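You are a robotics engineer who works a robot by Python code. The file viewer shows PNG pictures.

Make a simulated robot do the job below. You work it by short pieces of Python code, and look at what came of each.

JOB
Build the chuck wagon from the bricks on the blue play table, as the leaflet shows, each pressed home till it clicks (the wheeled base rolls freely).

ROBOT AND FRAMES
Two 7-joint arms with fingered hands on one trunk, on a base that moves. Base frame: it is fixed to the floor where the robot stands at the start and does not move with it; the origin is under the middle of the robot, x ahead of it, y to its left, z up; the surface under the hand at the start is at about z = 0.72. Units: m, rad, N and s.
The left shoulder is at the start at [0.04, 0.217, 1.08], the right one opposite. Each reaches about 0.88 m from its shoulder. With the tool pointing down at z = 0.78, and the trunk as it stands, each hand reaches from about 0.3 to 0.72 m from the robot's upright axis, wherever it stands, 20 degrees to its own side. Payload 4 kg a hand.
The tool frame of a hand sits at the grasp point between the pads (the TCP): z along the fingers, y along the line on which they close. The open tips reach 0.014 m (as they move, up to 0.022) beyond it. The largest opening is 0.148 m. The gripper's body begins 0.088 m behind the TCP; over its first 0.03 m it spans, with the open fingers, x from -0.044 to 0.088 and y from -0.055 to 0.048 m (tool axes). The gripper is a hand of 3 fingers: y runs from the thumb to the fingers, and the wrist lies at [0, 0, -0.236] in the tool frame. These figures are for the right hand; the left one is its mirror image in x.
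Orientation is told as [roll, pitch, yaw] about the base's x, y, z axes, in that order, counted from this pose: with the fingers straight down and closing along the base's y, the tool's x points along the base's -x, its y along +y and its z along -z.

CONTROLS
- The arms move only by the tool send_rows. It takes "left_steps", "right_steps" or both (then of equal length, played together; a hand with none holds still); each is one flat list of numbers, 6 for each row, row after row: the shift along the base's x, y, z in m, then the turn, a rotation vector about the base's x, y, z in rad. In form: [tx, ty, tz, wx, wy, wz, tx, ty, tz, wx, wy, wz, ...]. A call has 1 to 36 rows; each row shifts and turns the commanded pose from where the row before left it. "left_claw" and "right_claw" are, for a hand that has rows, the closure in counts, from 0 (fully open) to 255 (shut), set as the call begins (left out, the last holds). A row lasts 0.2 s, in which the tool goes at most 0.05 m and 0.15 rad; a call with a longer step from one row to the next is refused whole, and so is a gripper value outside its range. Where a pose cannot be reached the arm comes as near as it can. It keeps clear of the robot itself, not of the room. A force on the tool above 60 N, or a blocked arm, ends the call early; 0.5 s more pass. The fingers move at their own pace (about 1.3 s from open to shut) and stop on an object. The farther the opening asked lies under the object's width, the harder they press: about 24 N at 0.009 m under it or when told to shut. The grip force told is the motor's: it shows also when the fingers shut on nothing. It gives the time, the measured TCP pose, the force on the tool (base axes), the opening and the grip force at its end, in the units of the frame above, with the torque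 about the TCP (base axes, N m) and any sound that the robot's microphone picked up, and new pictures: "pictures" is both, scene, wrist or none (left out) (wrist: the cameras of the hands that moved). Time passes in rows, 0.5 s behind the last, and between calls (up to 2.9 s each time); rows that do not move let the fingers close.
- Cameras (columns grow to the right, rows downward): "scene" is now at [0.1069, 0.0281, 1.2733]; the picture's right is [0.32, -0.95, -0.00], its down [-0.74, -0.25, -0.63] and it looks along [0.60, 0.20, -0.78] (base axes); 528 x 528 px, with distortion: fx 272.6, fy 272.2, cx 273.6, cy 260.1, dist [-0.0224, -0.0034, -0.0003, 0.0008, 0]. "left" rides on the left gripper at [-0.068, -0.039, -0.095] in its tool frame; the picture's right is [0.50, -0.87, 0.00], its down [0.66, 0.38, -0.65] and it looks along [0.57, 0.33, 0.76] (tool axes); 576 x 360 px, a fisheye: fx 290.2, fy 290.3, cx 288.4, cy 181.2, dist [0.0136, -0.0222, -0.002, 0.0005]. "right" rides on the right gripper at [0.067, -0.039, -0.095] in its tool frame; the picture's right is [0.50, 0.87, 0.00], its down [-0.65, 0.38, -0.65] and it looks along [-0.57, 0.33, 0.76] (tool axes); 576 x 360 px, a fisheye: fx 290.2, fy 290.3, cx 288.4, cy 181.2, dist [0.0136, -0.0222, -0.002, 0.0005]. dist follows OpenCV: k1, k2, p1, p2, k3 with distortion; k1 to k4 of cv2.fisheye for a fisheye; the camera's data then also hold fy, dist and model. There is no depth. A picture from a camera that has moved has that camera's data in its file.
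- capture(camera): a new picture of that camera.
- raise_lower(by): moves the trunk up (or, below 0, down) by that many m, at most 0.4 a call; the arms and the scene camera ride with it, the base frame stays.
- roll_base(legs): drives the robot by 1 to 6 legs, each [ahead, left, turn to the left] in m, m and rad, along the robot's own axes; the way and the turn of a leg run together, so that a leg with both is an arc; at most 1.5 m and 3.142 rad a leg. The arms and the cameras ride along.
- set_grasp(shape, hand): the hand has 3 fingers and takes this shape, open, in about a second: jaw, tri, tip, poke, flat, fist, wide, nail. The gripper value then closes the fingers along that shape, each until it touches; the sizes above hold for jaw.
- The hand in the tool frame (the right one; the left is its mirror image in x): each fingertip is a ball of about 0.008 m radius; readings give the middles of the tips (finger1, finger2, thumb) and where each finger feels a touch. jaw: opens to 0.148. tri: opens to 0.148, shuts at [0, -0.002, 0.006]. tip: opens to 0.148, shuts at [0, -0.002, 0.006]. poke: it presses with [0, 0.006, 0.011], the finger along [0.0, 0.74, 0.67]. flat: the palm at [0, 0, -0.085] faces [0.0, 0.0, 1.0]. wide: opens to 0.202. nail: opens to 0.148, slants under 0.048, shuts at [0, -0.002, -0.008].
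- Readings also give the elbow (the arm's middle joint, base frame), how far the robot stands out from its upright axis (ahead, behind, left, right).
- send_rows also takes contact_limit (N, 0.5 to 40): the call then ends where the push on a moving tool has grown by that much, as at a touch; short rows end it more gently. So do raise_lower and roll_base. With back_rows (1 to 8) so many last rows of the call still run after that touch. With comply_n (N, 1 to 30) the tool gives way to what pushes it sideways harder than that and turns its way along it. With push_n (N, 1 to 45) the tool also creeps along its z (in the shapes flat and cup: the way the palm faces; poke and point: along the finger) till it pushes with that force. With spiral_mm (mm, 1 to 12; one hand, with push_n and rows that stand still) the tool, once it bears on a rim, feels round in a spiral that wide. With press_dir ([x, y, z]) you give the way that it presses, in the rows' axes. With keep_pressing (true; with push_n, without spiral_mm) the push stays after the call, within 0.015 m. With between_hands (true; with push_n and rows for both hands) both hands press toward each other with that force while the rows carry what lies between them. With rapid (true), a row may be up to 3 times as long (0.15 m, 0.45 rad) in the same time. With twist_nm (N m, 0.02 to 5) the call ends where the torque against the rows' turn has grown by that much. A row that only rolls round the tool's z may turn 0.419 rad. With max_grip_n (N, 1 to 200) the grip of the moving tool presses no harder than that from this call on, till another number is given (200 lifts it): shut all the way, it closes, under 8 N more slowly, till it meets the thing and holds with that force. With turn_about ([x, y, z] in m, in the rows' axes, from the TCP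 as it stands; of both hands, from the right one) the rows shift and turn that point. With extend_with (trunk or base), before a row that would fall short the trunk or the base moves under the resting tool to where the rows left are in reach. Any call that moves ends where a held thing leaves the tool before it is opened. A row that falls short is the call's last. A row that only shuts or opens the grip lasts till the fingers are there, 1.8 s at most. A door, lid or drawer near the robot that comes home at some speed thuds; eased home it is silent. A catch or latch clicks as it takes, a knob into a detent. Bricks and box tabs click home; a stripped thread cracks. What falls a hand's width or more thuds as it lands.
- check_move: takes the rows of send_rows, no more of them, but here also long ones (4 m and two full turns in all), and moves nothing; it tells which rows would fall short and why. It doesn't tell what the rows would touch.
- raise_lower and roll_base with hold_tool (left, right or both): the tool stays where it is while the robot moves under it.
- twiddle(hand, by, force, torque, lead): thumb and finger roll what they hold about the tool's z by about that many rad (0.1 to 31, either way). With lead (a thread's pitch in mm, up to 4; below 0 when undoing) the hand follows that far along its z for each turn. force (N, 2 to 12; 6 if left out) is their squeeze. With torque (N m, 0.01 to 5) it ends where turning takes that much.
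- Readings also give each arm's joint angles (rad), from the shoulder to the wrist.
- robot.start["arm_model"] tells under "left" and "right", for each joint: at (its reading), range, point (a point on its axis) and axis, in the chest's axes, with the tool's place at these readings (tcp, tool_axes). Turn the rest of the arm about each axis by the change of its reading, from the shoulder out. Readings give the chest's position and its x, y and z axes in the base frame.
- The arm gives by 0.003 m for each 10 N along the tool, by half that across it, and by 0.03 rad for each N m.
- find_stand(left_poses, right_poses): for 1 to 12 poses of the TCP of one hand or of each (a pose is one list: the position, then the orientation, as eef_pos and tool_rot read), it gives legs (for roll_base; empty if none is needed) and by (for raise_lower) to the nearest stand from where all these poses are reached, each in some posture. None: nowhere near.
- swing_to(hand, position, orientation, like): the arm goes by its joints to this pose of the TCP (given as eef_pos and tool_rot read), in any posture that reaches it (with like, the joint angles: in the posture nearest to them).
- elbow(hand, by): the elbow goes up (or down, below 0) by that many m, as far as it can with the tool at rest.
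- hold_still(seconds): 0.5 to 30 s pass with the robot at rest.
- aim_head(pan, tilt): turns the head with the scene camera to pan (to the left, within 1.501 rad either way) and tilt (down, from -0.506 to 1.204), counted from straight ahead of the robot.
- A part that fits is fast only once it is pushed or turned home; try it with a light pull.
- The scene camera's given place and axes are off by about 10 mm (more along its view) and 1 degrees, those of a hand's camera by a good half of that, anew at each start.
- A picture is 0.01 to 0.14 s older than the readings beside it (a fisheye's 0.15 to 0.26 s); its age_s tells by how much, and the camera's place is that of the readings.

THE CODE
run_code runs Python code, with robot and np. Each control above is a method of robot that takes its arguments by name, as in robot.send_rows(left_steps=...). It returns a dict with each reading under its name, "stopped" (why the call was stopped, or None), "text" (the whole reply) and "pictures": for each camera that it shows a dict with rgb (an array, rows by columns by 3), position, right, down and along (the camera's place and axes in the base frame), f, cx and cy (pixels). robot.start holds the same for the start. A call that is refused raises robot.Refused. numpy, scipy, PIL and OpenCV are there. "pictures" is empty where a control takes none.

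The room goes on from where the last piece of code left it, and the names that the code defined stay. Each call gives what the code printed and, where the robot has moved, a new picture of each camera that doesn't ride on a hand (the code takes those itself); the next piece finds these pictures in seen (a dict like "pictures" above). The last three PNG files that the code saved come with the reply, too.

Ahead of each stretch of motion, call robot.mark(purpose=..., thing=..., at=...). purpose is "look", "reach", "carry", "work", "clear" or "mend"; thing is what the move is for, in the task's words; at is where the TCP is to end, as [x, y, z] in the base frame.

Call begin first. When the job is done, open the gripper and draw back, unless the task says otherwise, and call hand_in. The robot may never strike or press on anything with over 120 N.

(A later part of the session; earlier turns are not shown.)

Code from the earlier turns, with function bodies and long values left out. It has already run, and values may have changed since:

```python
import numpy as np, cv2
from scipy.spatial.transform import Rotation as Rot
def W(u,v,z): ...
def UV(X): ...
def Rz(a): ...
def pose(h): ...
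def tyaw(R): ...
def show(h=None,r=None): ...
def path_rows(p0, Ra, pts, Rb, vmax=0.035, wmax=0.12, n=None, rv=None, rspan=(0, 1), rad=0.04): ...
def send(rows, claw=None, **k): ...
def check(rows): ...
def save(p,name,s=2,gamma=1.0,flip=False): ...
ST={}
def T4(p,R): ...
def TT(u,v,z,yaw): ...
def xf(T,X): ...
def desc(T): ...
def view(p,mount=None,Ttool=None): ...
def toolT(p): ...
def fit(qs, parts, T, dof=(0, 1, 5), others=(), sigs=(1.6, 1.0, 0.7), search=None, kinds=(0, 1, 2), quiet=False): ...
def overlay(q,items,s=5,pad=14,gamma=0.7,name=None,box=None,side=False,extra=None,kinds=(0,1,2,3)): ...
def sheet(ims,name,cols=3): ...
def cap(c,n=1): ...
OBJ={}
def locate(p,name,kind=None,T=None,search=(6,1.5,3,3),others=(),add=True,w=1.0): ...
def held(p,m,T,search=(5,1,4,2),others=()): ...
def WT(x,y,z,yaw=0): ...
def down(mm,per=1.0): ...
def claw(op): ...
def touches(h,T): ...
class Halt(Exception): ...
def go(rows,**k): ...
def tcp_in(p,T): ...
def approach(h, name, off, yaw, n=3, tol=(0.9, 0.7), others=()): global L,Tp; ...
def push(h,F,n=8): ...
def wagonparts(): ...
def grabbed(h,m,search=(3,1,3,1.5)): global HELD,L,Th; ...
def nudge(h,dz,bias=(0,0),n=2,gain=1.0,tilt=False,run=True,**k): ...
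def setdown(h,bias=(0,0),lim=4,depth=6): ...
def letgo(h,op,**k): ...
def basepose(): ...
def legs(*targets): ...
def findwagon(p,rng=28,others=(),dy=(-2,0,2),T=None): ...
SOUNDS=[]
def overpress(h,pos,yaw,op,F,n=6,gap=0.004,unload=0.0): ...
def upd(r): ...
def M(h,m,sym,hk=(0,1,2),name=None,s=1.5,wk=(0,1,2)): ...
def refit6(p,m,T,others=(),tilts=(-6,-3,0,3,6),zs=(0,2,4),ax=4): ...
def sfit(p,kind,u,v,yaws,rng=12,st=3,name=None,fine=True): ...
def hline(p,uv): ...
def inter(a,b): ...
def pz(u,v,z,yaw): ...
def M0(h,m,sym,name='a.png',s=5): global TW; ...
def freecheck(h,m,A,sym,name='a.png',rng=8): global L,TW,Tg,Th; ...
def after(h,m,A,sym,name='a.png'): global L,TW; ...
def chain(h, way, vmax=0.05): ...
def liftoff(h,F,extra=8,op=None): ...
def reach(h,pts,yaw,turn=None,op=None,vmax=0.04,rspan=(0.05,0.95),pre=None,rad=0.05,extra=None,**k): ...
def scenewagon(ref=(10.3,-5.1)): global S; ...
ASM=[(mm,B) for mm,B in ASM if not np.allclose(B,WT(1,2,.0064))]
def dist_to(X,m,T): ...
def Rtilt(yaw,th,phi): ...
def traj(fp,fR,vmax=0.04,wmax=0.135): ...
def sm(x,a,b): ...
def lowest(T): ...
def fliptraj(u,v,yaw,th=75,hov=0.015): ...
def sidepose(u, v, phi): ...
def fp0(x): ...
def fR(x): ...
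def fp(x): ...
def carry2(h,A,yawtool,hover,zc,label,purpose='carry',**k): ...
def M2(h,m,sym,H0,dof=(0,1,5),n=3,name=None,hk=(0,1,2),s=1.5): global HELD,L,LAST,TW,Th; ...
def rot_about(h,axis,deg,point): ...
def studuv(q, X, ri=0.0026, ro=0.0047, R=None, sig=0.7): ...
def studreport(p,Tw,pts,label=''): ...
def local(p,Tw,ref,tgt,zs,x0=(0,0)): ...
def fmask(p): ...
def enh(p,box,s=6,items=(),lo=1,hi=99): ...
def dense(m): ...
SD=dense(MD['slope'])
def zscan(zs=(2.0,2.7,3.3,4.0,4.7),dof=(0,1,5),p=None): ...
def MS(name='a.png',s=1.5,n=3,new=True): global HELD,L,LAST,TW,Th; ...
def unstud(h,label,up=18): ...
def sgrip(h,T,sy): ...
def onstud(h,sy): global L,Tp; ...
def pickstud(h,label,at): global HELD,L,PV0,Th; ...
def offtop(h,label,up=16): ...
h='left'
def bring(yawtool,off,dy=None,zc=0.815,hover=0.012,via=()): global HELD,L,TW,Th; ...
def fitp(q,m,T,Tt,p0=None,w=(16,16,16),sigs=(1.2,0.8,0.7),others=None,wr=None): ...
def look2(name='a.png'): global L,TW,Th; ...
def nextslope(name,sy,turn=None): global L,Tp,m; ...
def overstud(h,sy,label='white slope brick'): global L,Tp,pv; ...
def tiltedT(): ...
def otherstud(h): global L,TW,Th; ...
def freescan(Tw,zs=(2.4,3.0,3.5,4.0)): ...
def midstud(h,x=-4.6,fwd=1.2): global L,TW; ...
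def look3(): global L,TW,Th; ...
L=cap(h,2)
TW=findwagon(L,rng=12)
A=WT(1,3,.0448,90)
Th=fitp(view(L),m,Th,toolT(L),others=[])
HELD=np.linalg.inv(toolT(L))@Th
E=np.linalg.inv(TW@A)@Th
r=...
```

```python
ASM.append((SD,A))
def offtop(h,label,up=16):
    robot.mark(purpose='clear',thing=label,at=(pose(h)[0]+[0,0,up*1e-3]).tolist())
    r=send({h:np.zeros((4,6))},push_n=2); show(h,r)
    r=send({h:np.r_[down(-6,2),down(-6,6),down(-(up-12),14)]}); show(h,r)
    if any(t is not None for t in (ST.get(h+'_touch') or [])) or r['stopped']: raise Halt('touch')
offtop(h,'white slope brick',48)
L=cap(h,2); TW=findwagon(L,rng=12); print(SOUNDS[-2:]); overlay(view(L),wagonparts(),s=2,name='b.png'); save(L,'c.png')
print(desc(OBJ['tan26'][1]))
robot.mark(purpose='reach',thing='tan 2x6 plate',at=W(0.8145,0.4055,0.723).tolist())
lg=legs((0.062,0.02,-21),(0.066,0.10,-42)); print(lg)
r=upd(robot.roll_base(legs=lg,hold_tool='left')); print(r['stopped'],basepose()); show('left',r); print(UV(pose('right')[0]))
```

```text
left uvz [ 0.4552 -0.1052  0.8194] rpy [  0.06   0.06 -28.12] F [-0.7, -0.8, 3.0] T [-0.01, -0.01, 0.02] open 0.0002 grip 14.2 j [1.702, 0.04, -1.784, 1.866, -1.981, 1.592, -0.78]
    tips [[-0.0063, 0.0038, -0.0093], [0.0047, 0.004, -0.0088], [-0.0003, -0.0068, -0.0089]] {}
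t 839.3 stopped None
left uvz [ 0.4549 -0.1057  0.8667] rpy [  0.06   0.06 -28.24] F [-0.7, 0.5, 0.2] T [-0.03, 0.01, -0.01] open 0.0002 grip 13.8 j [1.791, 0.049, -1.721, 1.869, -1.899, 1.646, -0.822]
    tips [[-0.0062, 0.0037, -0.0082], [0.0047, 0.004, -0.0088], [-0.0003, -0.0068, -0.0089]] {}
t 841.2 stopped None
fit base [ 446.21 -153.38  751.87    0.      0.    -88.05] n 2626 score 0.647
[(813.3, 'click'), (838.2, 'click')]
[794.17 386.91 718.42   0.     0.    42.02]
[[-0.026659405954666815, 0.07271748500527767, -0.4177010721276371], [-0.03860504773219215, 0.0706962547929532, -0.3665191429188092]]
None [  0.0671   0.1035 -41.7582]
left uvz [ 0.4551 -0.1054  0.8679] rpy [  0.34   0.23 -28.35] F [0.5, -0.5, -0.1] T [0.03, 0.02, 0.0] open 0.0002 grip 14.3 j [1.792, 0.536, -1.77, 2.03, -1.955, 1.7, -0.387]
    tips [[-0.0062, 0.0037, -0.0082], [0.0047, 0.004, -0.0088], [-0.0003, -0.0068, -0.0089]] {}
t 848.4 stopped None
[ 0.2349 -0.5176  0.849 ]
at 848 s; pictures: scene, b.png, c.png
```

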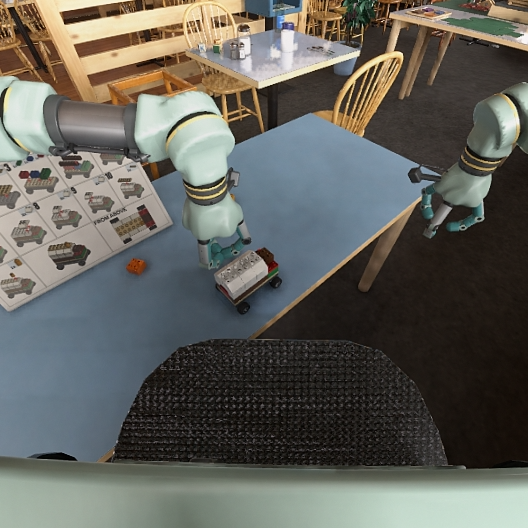

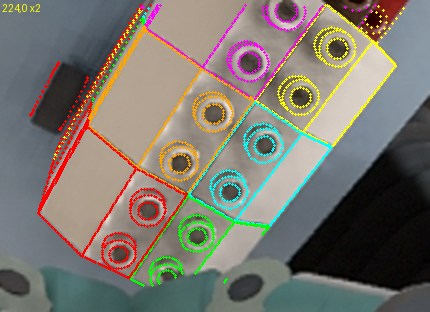

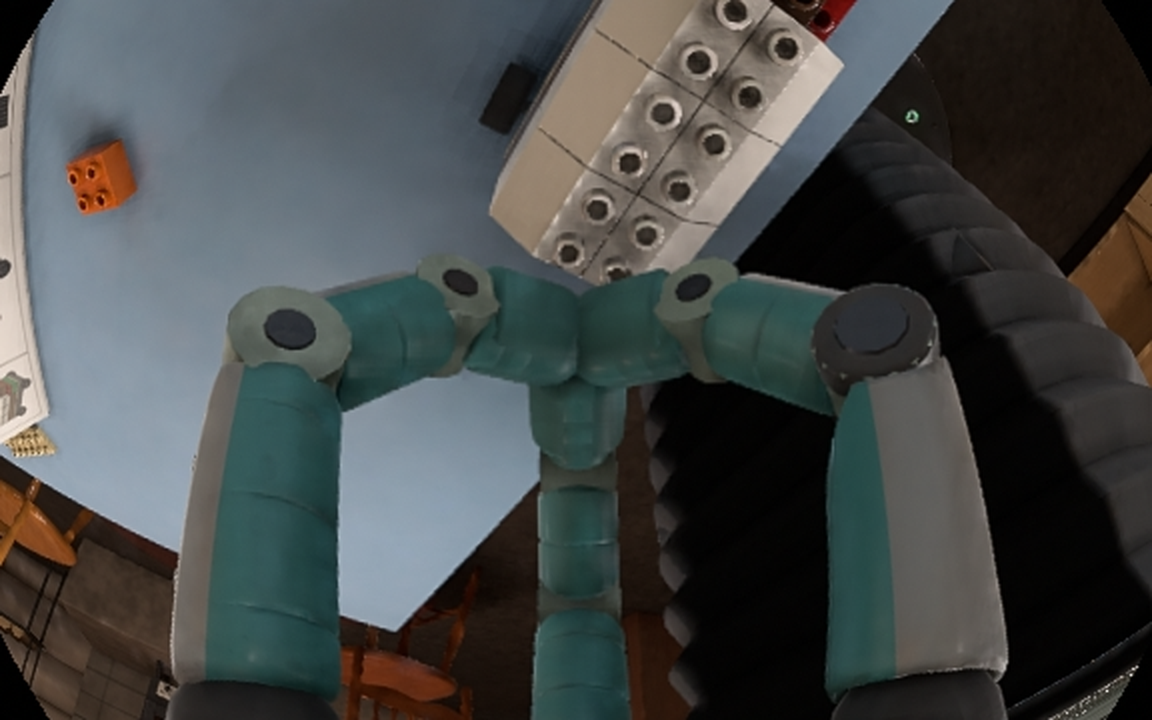

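```python
m,T0=OBJ['tan26']; h='left'; print(m['kind'])
tgt=xf(T0,[0.0276,0,0.052]); print(UV(tgt))
r=reach(h,[W(0.58,0.25,0.86),W(0.72,0.41,0.82),tgt],132,turn=160,op=0.046,rspan=(0.03,0.8),rad=0.08)
L=cap(h,2); Tp=locate(L,'tan26',search=(10,2,4,2)); overlay(view(L),[(m,Tp)],s=3,name='a.png',pad=30); save(L,'b.png'); print(tcp_in(L,Tp))
```

```text
p26
[0.8147 0.4054 0.7704]
turn 160 rows 28
{'left': 'every row is in reach'}
left uvz [0.8136 0.4068 0.772 ] rpy [  0.11  -0.06 132.13] F [0.0, -0.6, 0.1] T [0.03, 0.0, 0.04] open 0.0471 grip 0.0 j [1.616, 1.415, -1.948, 0.946, -1.822, 1.555, 0.511]
    tips [[-0.0272, 0.0152, -0.0075], [0.0261, 0.0155, -0.0085], [-0.0001, -0.0315, -0.0077]] {}
t 855.3 stopped None
353 tan26 [794.27 386.89 721.04   0.     0.    41.81] (np.float64(0.88), 320)
[27.5595 -0.1251 51.0316]
at 855 s; pictures: scene, a.png, b.png
```

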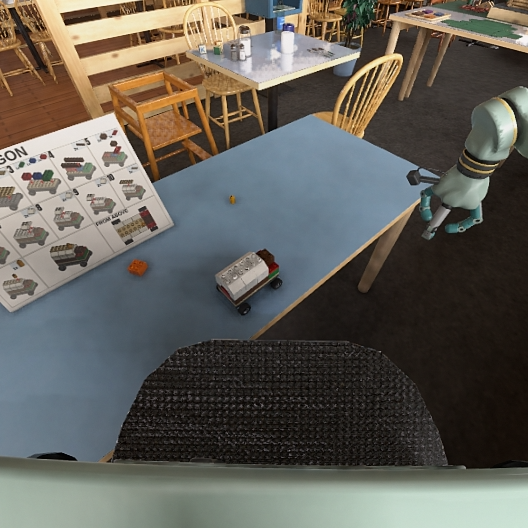

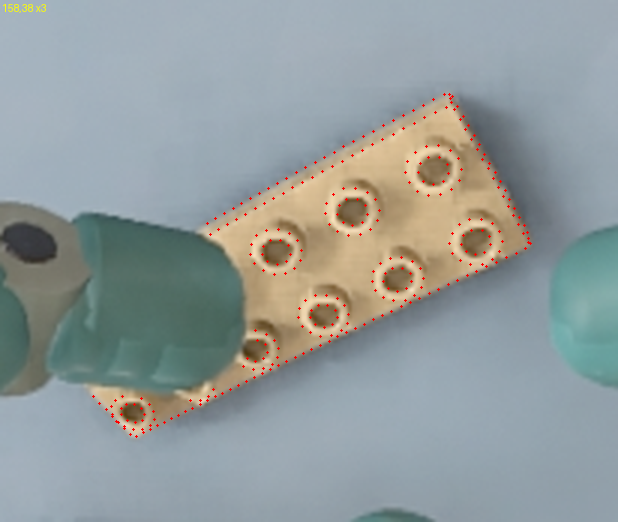

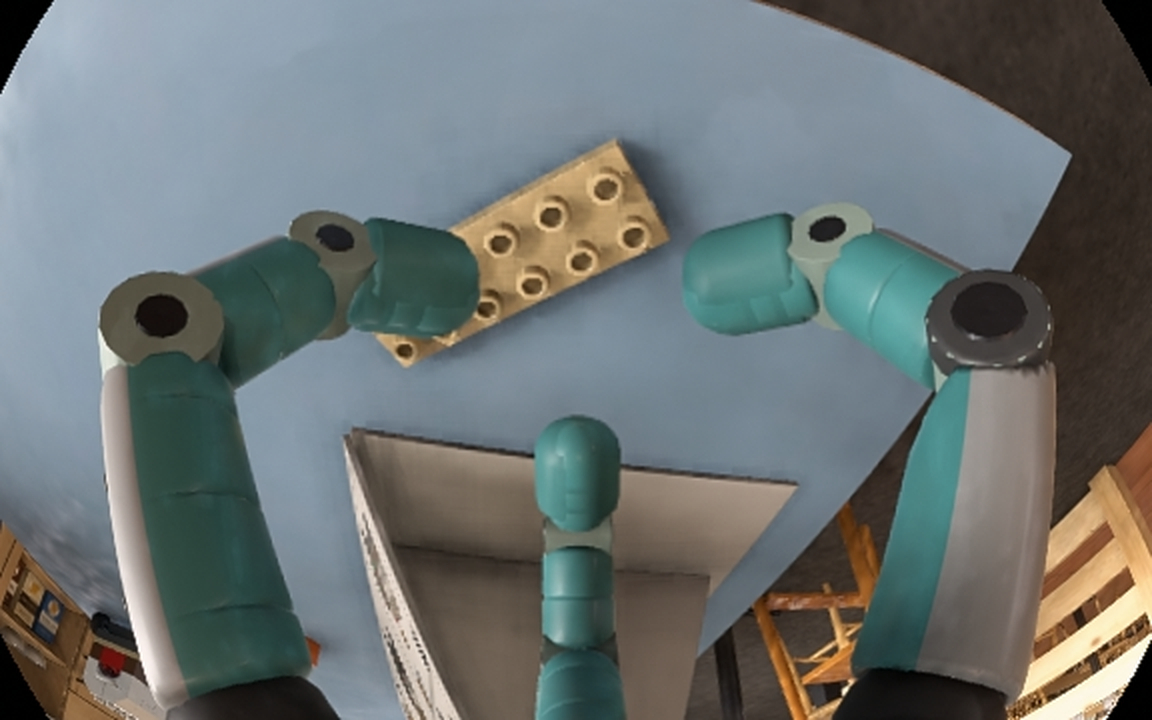

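```python
Tp[2,3]=0.7202
approach('left','tan26',(27.9,0,2.6),131.8,n=4)
overlay(view(L),[(m,Tp)],s=3,name='a.png',pad=20); print(ST.get('left_touch'))
```

```text
fit p26 [796.56 386.38 718.68   0.     0.    41.74] n 444 score 0.940
  err [-1.57  2.07 -0.35]
fit p26 [797.11 384.6  719.35   0.     0.    41.78] n 441 score 0.898
  err [-1.41  1.21 -1.18]
left uvz [0.8153 0.4044 0.7218] rpy [ -0.17  -0.11 131.73] F [0.2, 0.0, 0.4] T [-0.01, -0.04, -0.01] open 0.0471 grip 0.0 j [1.431, 1.358, -1.939, 0.871, -1.649, 1.382, 0.52]
    tips [[-0.0272, 0.0152, -0.0075], [0.0261, 0.0155, -0.0085], [-0.0001, -0.0315, -0.0077]] {}
t 857.3 stopped None
None
at 857 s; pictures: scene, a.png
```

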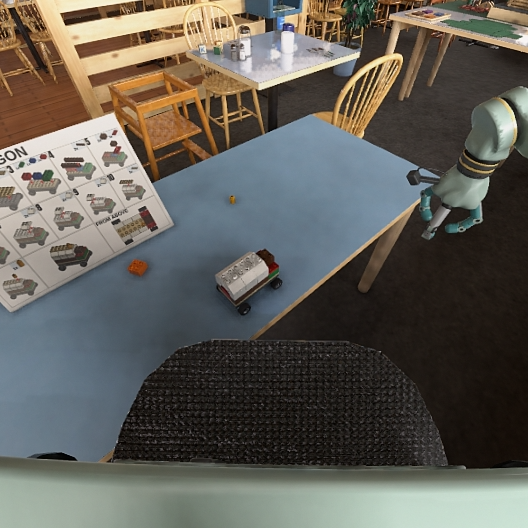

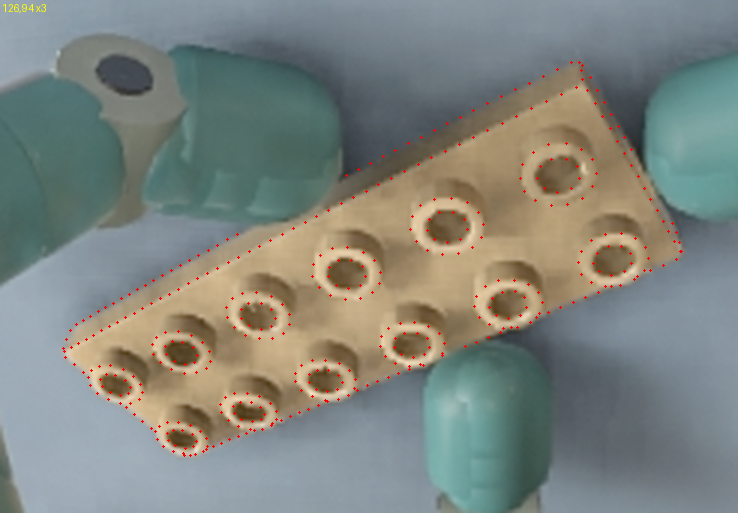

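```python
r=go({h:np.array([[0,0,0.0006,0,0,0],[0,0,0,0,0,0]])},claw={h:claw(0.024)},max_grip_n=7); show(h,r)
grabbed(h,m,search=(3,1,3,1))
A=WT(3,2,.064); SYM=180
if sum(t is not None for t in (ST.get(h+'_touch') or []))==3:
    robot.mark(purpose='carry',thing='tan 2x6 plate',at=xf(TW@A,[0.028,0,0.006]).tolist())
    r=go({h:down(-16,6)}); show(h,r)
    L=cap(h,2); Th=held(L,m,toolT(L)@HELD,search=(1,1,1,1)); HELD=np.linalg.inv(toolT(L))@Th; print(HELD[:3,3]*1000); touches(h,HELD)
overlay(view(L),[(m,Th)],s=3,name='a.png',pad=20)
```

```text
left uvz [0.8177 0.4053 0.7236] rpy [ -0.17  -0.23 131.62] F [0.3, 0.4, 0.3] T [0.05, 0.02, 0.0] open 0.0331 grip 6.6 j [1.435, 1.356, -1.939, 0.867, -1.653, 1.386, 0.518]
    tips [[-0.0219, 0.0113, -0.0086], [0.0223, 0.0122, -0.0078], [0.0004, -0.0237, -0.0088]] {'left_touch': [[-0.0161, 0.0126, 0.0003], [0.0161, 0.0125, -0.0008], [-0.0004, -0.0168, -0.0037]]}
t 858.7 stopped None
fit p26 [795.88 384.13 719.77  -0.56   0.24  41.27] n 409 score 0.952
held [ 0.4449 29.7401  2.503 ]
   tip [18.2 22.3 11.5] touch [17.  16.6  2.6]
   tip [ 17.6 -21.9  10.1] touch [ 17.3 -15.6   3.2]
   tip [53.4  0.2 11.7] touch [46.5  1.   6.5]
left uvz [0.8159 0.4051 0.7384] rpy [ -0.17  -0.11 131.73] F [-1.2, 0.2, -0.6] T [0.02, -0.03, -0.02] open 0.0331 grip 6.9 j [1.485, 1.374, -1.937, 0.894, -1.707, 1.435, 0.518]
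    tips [[-0.0219, 0.0113, -0.0086], [0.0232, 0.0111, -0.0074], [0.0004, -0.0237, -0.0088]] {'left_touch': [[-0.0164, 0.0133, 0.0002], [0.0155, 0.0126, -0.0014], [-0.0014, -0.0187, -0.003]]}
t 859.8 stopped None
fit p26 [795.5  385.01 734.89  -0.46   0.52  41.39] n 410 score 0.915
[ 0.4275 29.5712  2.3612]
   tip [18.  22.3 11.4] touch [16.2 16.9  2.5]
   tip [ 18.5 -22.8   9.7] touch [ 17.  -15.    3.8]
   tip [53.1  0.1 11.8] touch [48.2  2.   6. ]
at 860 s; pictures: scene, a.png
```

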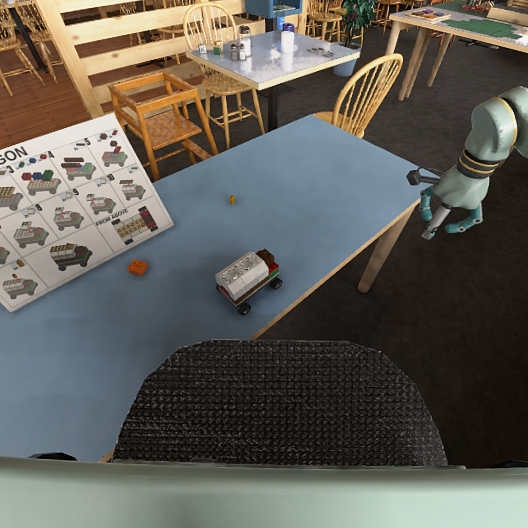

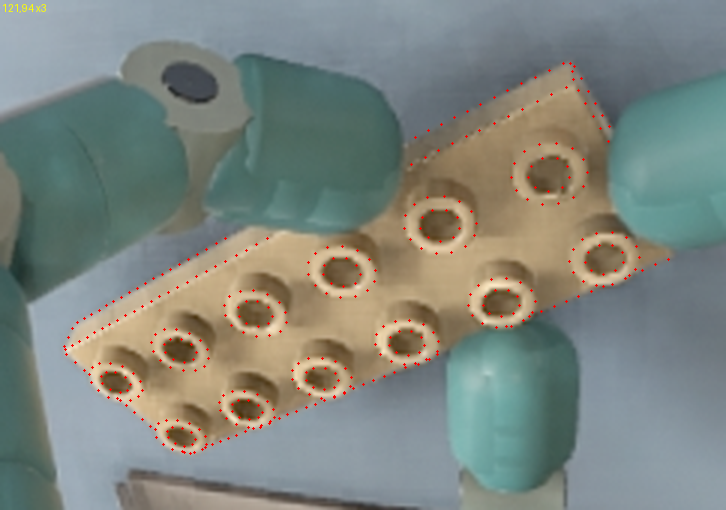

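```python
d=desc(TW); TW=TT(d[0]*1e-3,d[1]*1e-3,0.7517,d[5])
Tt=toolT(L); Hf=np.linalg.inv(Tt)@Th
Tn=min([T4([0,0,0.014],np.eye(3))@TW@A@T4([0,0,0],Rz(a))@np.linalg.inv(Hf) for a in (0,180)],key=lambda t:abs((tyaw(t[:3,:3])-2+180)%360-180)); print(UV(Tn[:3,3]),tyaw(Tn[:3,:3]))
p0=Tt[:3,3]; pts=[p0+[0,0,0.03],W(0.70,0.41,0.80),W(0.52,0.12,0.85),Tn[:3,3]+[0,0,0.014],Tn[:3,3]]
turn=(tyaw(Tn[:3,:3])-tyaw(Tt[:3,:3])+180)%360-180
rows=path_rows(p0,Tt[:3,:3],pts,Tn[:3,:3],vmax=0.036,wmax=0.13,rad=0.06,rv=np.array([0,0,np.radians(turn)]),rspan=(0.12,0.92))
tl=Rot.from_matrix(Tn[:3,:3]@(Rz(turn)@Tt[:3,:3]).T).as_rotvec(); left=np.radians(turn)-np.cumsum(rows[:,5]); w=np.linalg.norm(rows[:,:3],axis=1); w/=w.sum()
for i in range(len(rows)): rows[i,3:]=(Rot.from_rotvec(Rz(-np.degrees(left[i]))@tl*w[i])*Rot.from_rotvec(rows[i,3:])).as_rotvec()
print(turn,len(rows),np.degrees(tl).round(2))
if check({h:rows}):
    r=go({h:rows}); show(h,r)
    L=cap(h,3); Th=held(L,m,toolT(L)@HELD,search=(1,1,1,1)); HELD=np.linalg.inv(toolT(L))@Th
    TW=findwagon(L,rng=8,others=[(m,Th)],dy=(-6,-4,-2,0,2,4,6)); M0(h,m,180,s=1)
```

```text
[ 0.4472 -0.1669  0.8324] 2.2190796106436097
-129.43638345920832 24 [-0.37 -0.59 -0.  ]
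{'left': 'every row is in reach'}
left uvz [ 0.4471 -0.1668  0.8331] rpy [-0.86 -0.34  2.19] F [0.1, 0.3, 0.0] T [-0.01, 0.01, -0.01] open 0.0326 grip 7.2 j [1.642, 0.393, -1.723, 1.852, -2.082, 1.709, 0.133]
    tips [[-0.0216, 0.0127, -0.0085], [0.0231, 0.0114, -0.0075], [0.0007, -0.0222, -0.0092]] {'left_touch': [[-0.0157, 0.0134, -0.0009], [0.0158, 0.0134, -0.0003], [-0.0003, -0.0173, -0.0018]]}
t 866.0 stopped None
fit p26 [ 445.35 -138.05  830.05    0.47    0.69  -87.94] n 410 score 1.024
fit base [ 445.5  -153.78  750.36    0.      0.    -87.82] n 1406 score 0.600
fit p26 [ 445.36 -138.05  830.06    0.48    0.68  -87.94] n 410 score 1.021
fit base [ 445.5  -153.79  750.36    0.      0.    -87.82] n 1406 score 0.597
OFF mm [ 0.27  0.46 15.69] deg [ 0.48  0.68 -0.12] | all edges [ 0.27  0.49 15.75] | held [ 0.65 29.72  2.09]
   tip [16.7 22.3 11. ] touch [16.2 16.4  3.4]
   tip [ 18.1 -22.4  10.1] touch [ 16.3 -15.1   2.9]
   tip [51.6  0.1 12.7] touch [46.9  1.1  5.2]
at 866 s; pictures: scene, a.png
```

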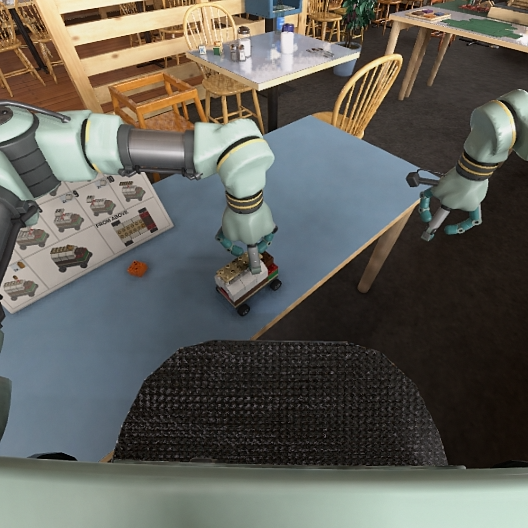

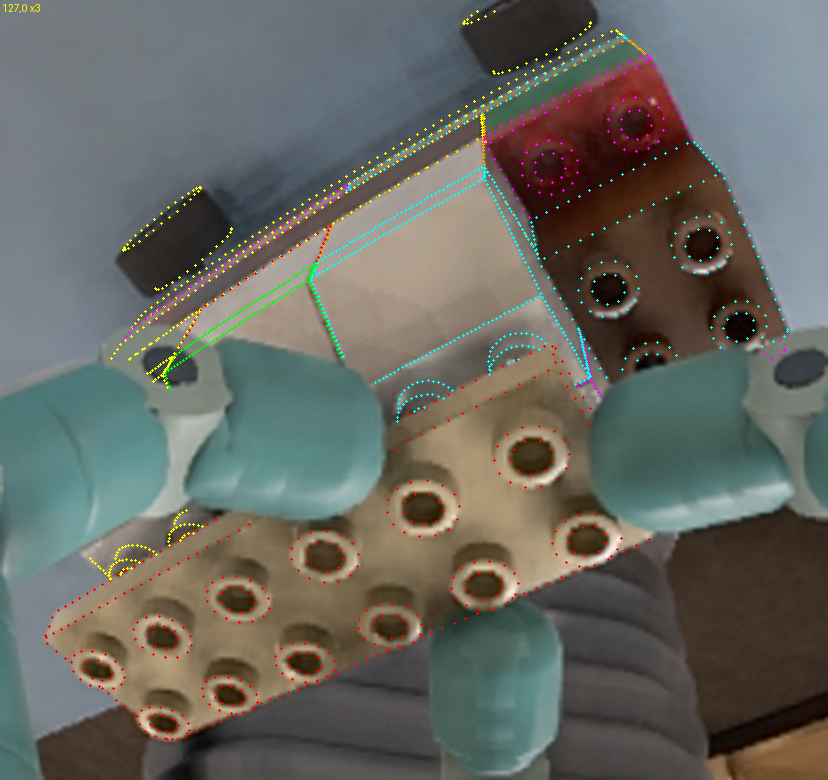

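```python
nudge(h,0.0068,bias=(0,0),n=3,tilt=True); M(h,m,180,name='a.png')
t6=fit(view(L),ASM,TW,dof=range(6),sigs=(0.9,0.7),others=[(m,Th)]); E=np.linalg.inv(t6@A)@Th; print('6dof',(E[:3,3]*1000).round(2),np.degrees(Rot.from_matrix(E[:3,:3]).as_rotvec()).round(2))
```

```text
fit p26 [ 444.97 -138.28  821.94   -0.84    0.55  -87.87] n 413 score 1.027
fit base [ 444.79 -154.13  750.28    0.      0.    -87.95] n 1222 score 0.608
OFF mm [0.16 0.75 7.66] deg [-0.84  0.54  0.08] | all edges [0.15 0.84 7.89] | held [ 0.55 29.62  1.57]
fit base [ 444.69 -154.7   749.57    0.17   -0.67  -87.72] n 1222 score 0.610
6dof [0.45 1.14 8.56] [-1.01  1.22 -0.15]
at 867 s; pictures: scene, a.png
```

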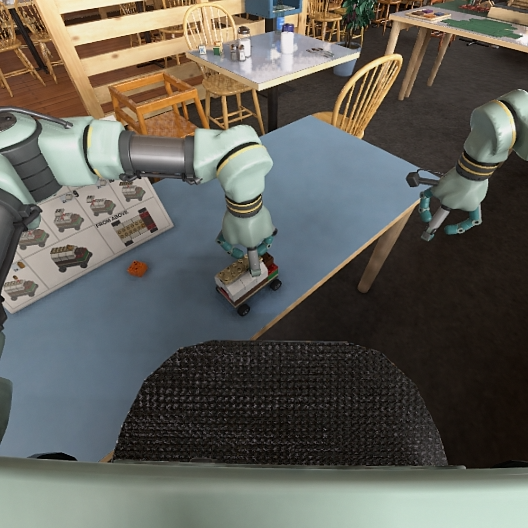

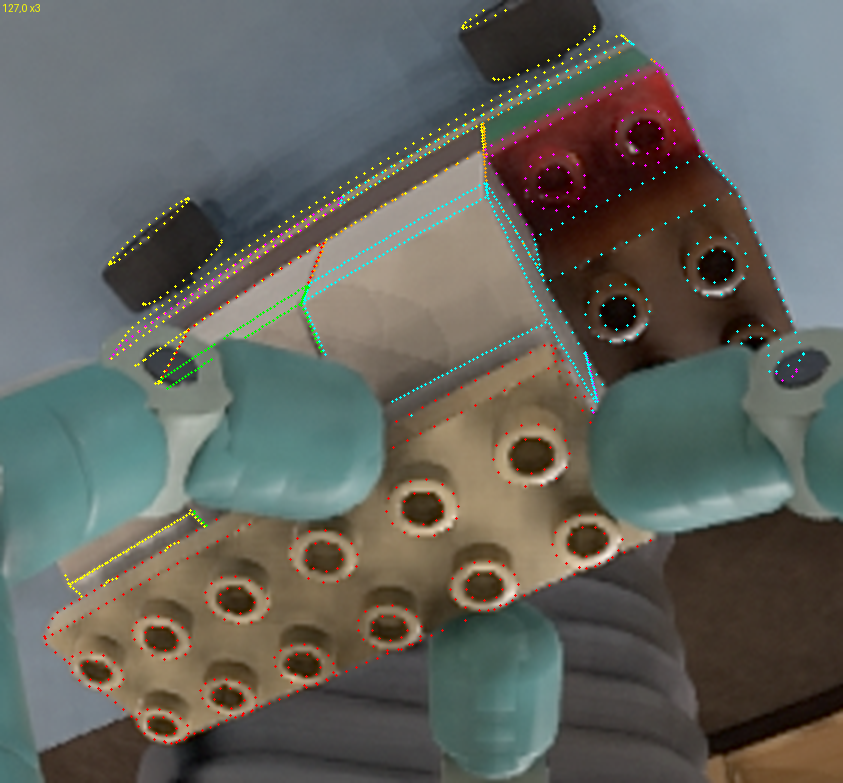

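```python
setdown(h,bias=(0.1,0.25),lim=3.5,depth=7.5); M(h,m,180,name='a.png'); touches(h,HELD)
```

```text
STOPPED stopped in row 8 (left hand): the force on the tool changed by as much as was asked; the commanded pose now lies on the row's line, as far along as the tool got
left uvz [ 0.4476 -0.1664  0.8221] rpy [-1.03  0.    2.24] F [-0.1, 0.5, 0.9] T [-0.02, -0.01, 0.04] open 0.033 grip 6.3 j [1.62, 0.394, -1.728, 1.848, -2.096, 1.689, 0.14]
    tips [[-0.0216, 0.0127, -0.0085], [0.0231, 0.0114, -0.0075], [0.0007, -0.0222, -0.0092]] {'left_touch': [[-0.0155, 0.0132, -0.0009], [0.0162, 0.0132, -0.0013], [-0.0004, -0.0183, -0.0024]]}
t 869.2 stopped stopped in row 8 (left hand): the force on the tool changed by as much as was asked; the commanded pose now lies on the row's line, as far along as the tool got
fit p26 [ 444.9  -137.96  819.15   -0.67    0.63  -87.86] n 413 score 0.974
fit base [ 445.38 -154.    750.61    0.      0.    -87.97] n 1189 score 0.614
OFF mm [-0.05  0.09  4.53] deg [-0.67  0.63  0.12] | all edges [-0.04  0.15  4.66] | held [ 0.76 29.86  1.76]
   tip [16.8 22.3 11. ] touch [16.5 16.2  3.3]
   tip [ 18.2 -22.4   9.5] touch [ 16.6 -15.5   3.4]
   tip [51.7 -0.  12.5] touch [48.   1.2  5.6]
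at 869 s; pictures: scene, a.png
```

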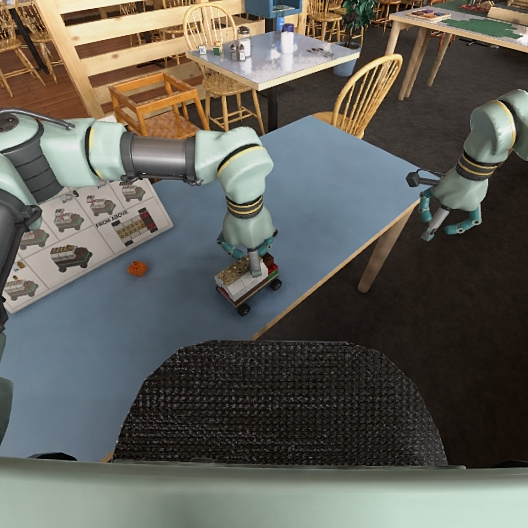

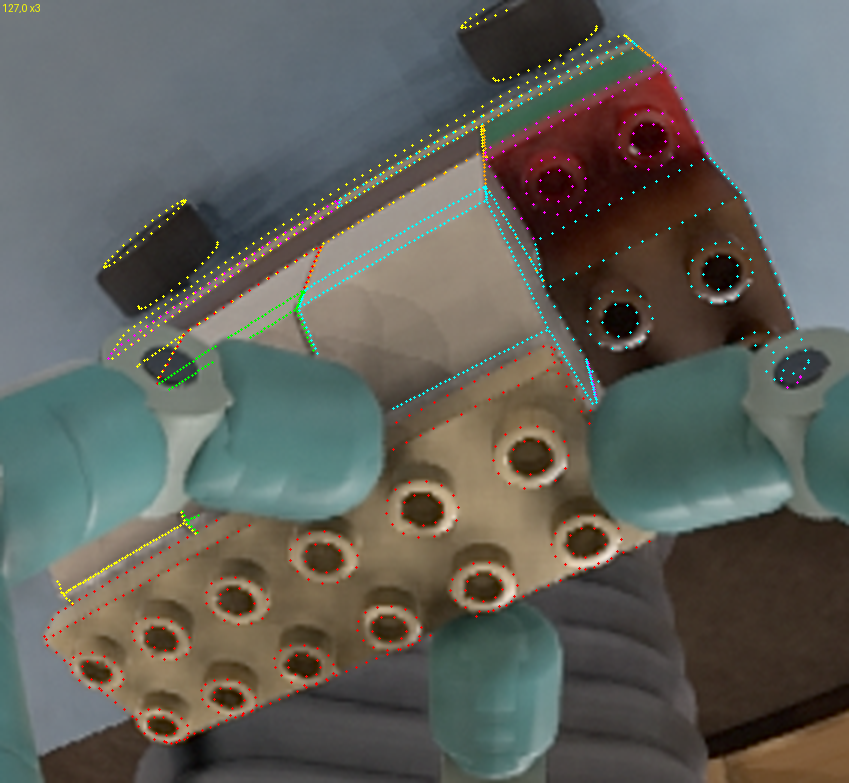

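```python
L=cap(h,6); q=view(L); o=[(m,Th)]
PD=dict(m); 
for sel,name in [(lambda mm,B:mm['kind']=='slope','slopes'),(lambda mm,B:mm['kind']=='slope' or (mm['kind']=='b22' and B[0,3]>0.04),'slopes+brown'),(lambda mm,B:mm['kind'] in('p24',) or (mm['kind']=='b22' and B[0,3]>0.04),'brown+red')]:
    P_=[(mm,B) for mm,B in ASM if sel(mm,B)]; rest=[(mm,TW@B) for mm,B in ASM if not sel(mm,B)]
    t=fit(q,P_,TW,dof=(0,1,2,5),sigs=(0.9,0.7),others=o+rest); E=np.linalg.inv(t@A)@Th; print(name,(E[:3,3]*1000).round(2),np.degrees(Rot.from_matrix(E[:3,:3]).as_rotvec()).round(2))
sheet([enh(L,(245,85,345,165),8),enh(L,(245,85,345,165),8,[(m,Th)]+wagonparts()),enh(L,(130,155,230,235),8),enh(L,(130,155,230,235),8,[(m,Th)]+wagonparts())],'a.png',cols=2)
```

```text
fit slope [ 445.32 -153.84  750.64    0.      0.    -88.13] n 427 score 0.398
slopes [0.11 0.09 4.51] [-0.67  0.63  0.28]
fit b22 [ 445.34 -153.93  750.68    0.      0.    -88.1 ] n 558 score 0.487
slopes+brown [0.02 0.09 4.46] [-0.67  0.63  0.25]
fit p24 [ 445.49 -154.    750.98    0.      0.    -87.97] n 238 score 0.764
brown+red [-0.05 -0.03  4.17] [-0.67  0.63  0.12]
at 869 s; pictures: a.png
```

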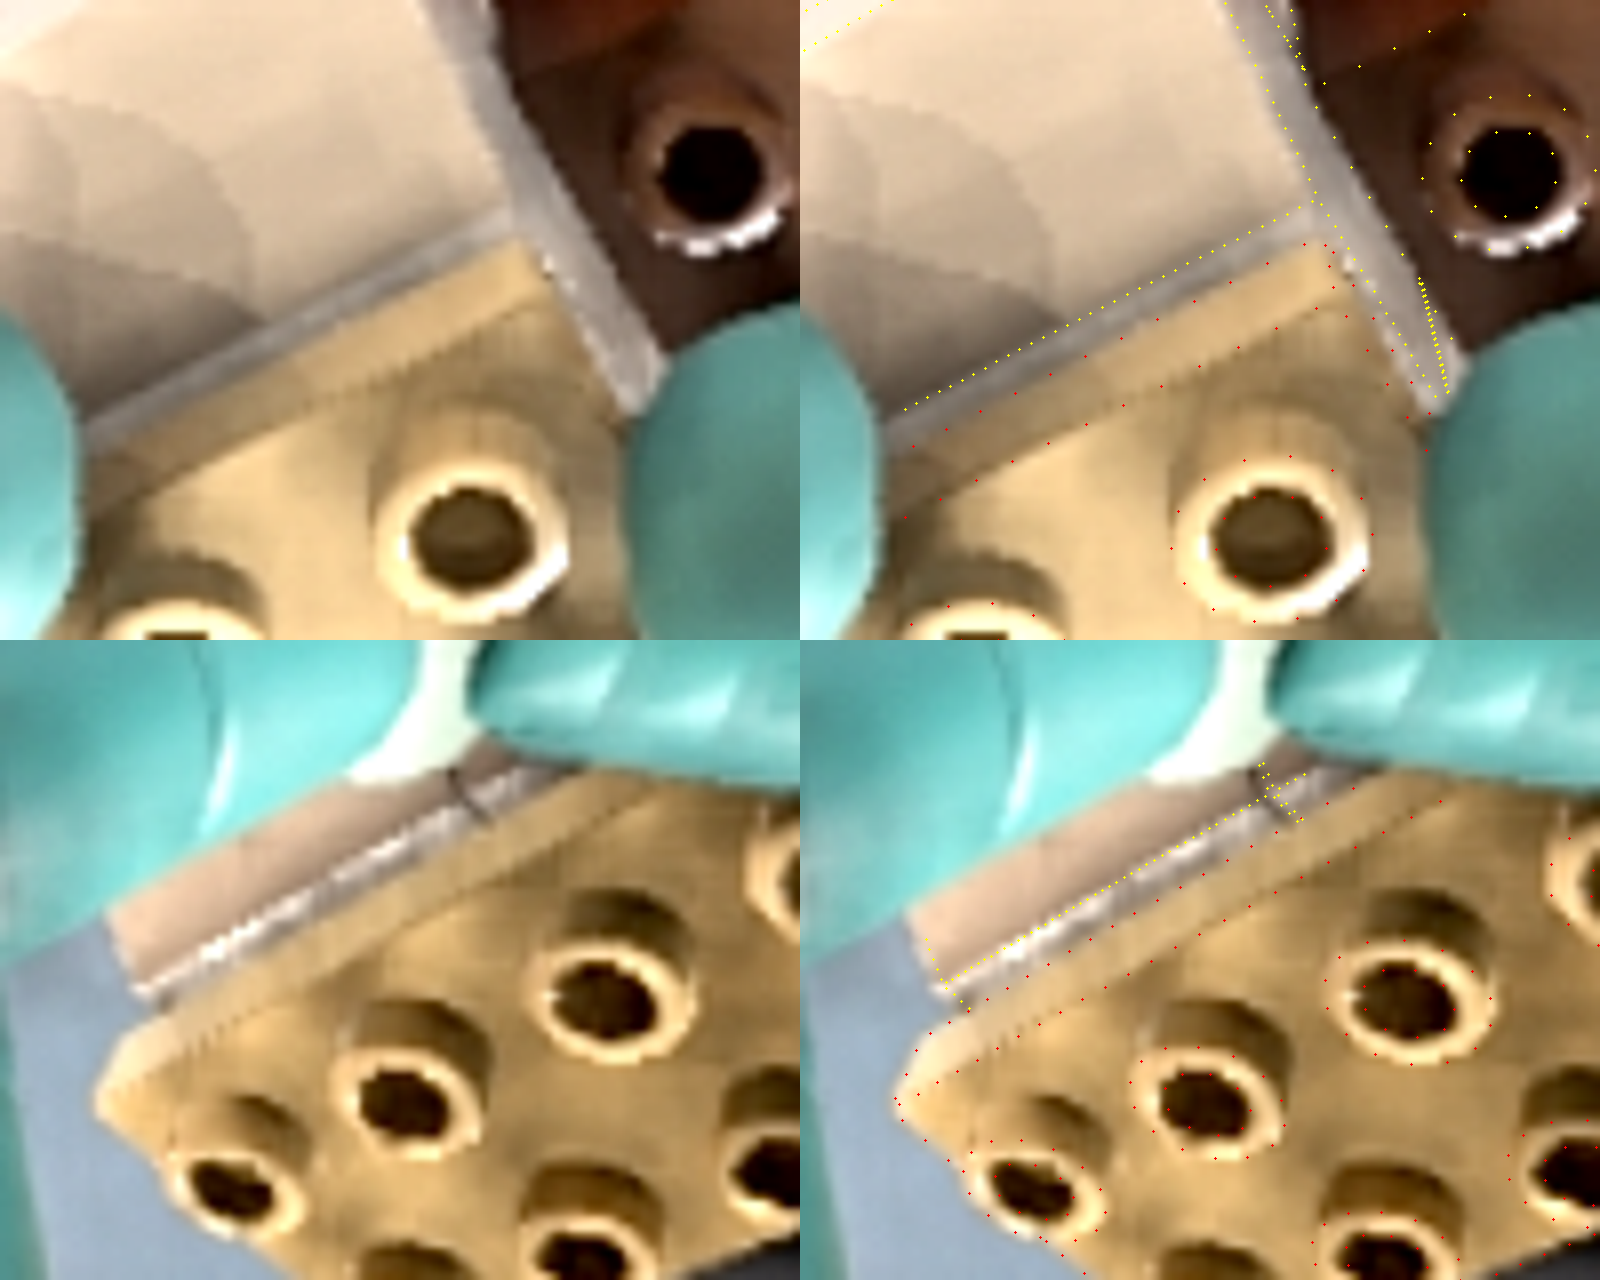

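```python
robot.mark(purpose='work',thing='tan 2x6 plate',at=(pose(h)[0]-[0,0,0.002]).tolist())
r=send({h:np.r_[down(4.0,1.0),np.zeros((1,6))]}); show(h,r); M(h,m,180,name='a.png'); touches(h,HELD)
```

```text
left uvz [ 0.4475 -0.1659  0.8217] rpy [-1.15 -0.11  2.24] F [-0.7, -0.1, 6.9] T [0.07, -0.03, -0.03] open 0.0332 grip 6.7 j [1.618, 0.394, -1.73, 1.85, -2.098, 1.688, 0.141]
    tips [[-0.0216, 0.0127, -0.0085], [0.0231, 0.0114, -0.0075], [0.0007, -0.0222, -0.0092]] {'left_touch': [[-0.0161, 0.0138, -0.0011], [0.0167, 0.0132, -0.001], [-0.0001, -0.018, -0.0033]]}
t 870.3 stopped None
fit p26 [ 444.76 -137.2   818.76   -0.79    0.82  -88.1 ] n 413 score 0.980
fit base [ 445.46 -153.5   750.68    0.      0.    -87.98] n 1183 score 0.633
OFF mm [-0.31 -0.12  4.08] deg [-0.79  0.82 -0.11] | all edges [-0.3   0.    4.42] | held [ 0.78 30.17  1.7 ]
   tip [17.  22.3 11.2] touch [16.2 16.9  3.6]
   tip [ 18.6 -22.4   9.5] touch [ 17.  -15.9   3. ]
   tip [52.   0.2 12.7] touch [48.   1.   6.7]
at 870 s; pictures: scene, a.png
```

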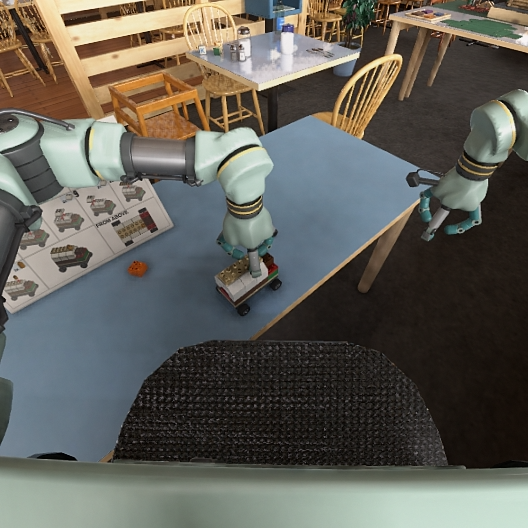

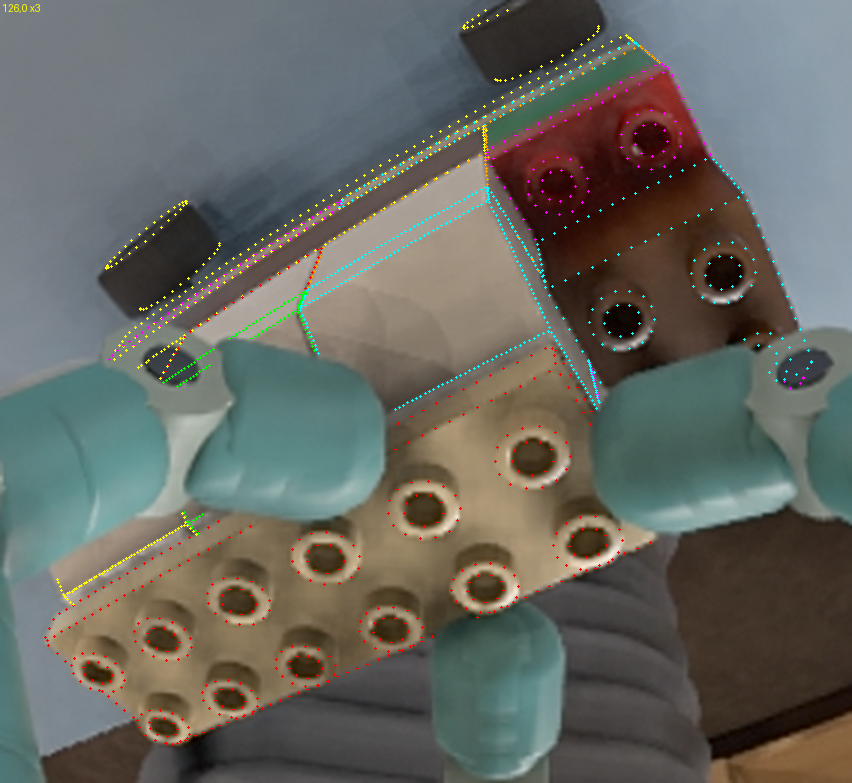

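```python
r=go({h:down(-2.6,2.6)}); show(h,r)
letgo(h,0.046,max_grip_n=14)
r=go({h:down(-13,6.5)}); show(h,r)
freecheck(h,m,A,180,rng=8)
L2=L
sheet([enh(L,(245,60,355,150),7),enh(L,(245,60,355,150),7,[(m,Th)]+wagonparts()),enh(L,(130,130,240,220),7),enh(L,(130,130,240,220),7,[(m,Th)]+wagonparts())],'b.png',cols=2)
```

```text
left uvz [ 0.4469 -0.167   0.8218] rpy [-1.03  0.    2.24] F [-1.8, -0.5, 1.6] T [-0.02, 0.0, 0.01] open 0.0332 grip 6.5 j [1.62, 0.396, -1.73, 1.852, -2.096, 1.688, 0.14]
    tips [[-0.0216, 0.0127, -0.0085], [0.0231, 0.0114, -0.0075], [0.0007, -0.0222, -0.0092]] {'left_touch': [[-0.0157, 0.0132, -0.0008], [0.0159, 0.0129, -0.001], [-0.0002, -0.0178, -0.0026]]}
t 871.1 stopped None
left uvz [ 0.447  -0.167   0.8215] rpy [-1.03  0.    2.24] F [0.3, -0.8, -0.2] T [0.01, 0.01, 0.01] open 0.0473 grip 0.1 j [1.62, 0.396, -1.73, 1.852, -2.098, 1.688, 0.141]
    tips [[-0.0269, 0.0146, -0.008], [0.0277, 0.0156, -0.0085], [-0.0004, -0.0313, -0.0075]] {}
t 872.3 stopped None
left uvz [ 0.4464 -0.1652  0.8339] rpy [-1.03  0.    2.24] F [0.3, 0.0, -0.5] T [0.04, 0.03, 0.0] open 0.0473 grip 0.1 j [1.642, 0.398, -1.719, 1.855, -2.079, 1.705, 0.133]
    tips [[-0.0269, 0.0146, -0.008], [0.0277, 0.0156, -0.0085], [-0.0004, -0.0313, -0.0075]] {}
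t 873.2 stopped None
fit base [ 444.99 -152.19  752.17    0.      0.    -87.94] n 1363 score 0.643
fit p26 [ 444.33 -135.99  820.35   -0.98    0.87  -88.06] n 434 score 0.900
FREE off [-0.21 -0.08  4.17] deg [-0.98  0.87 -0.11]
at 873 s; pictures: scene, a.png, b.png
```

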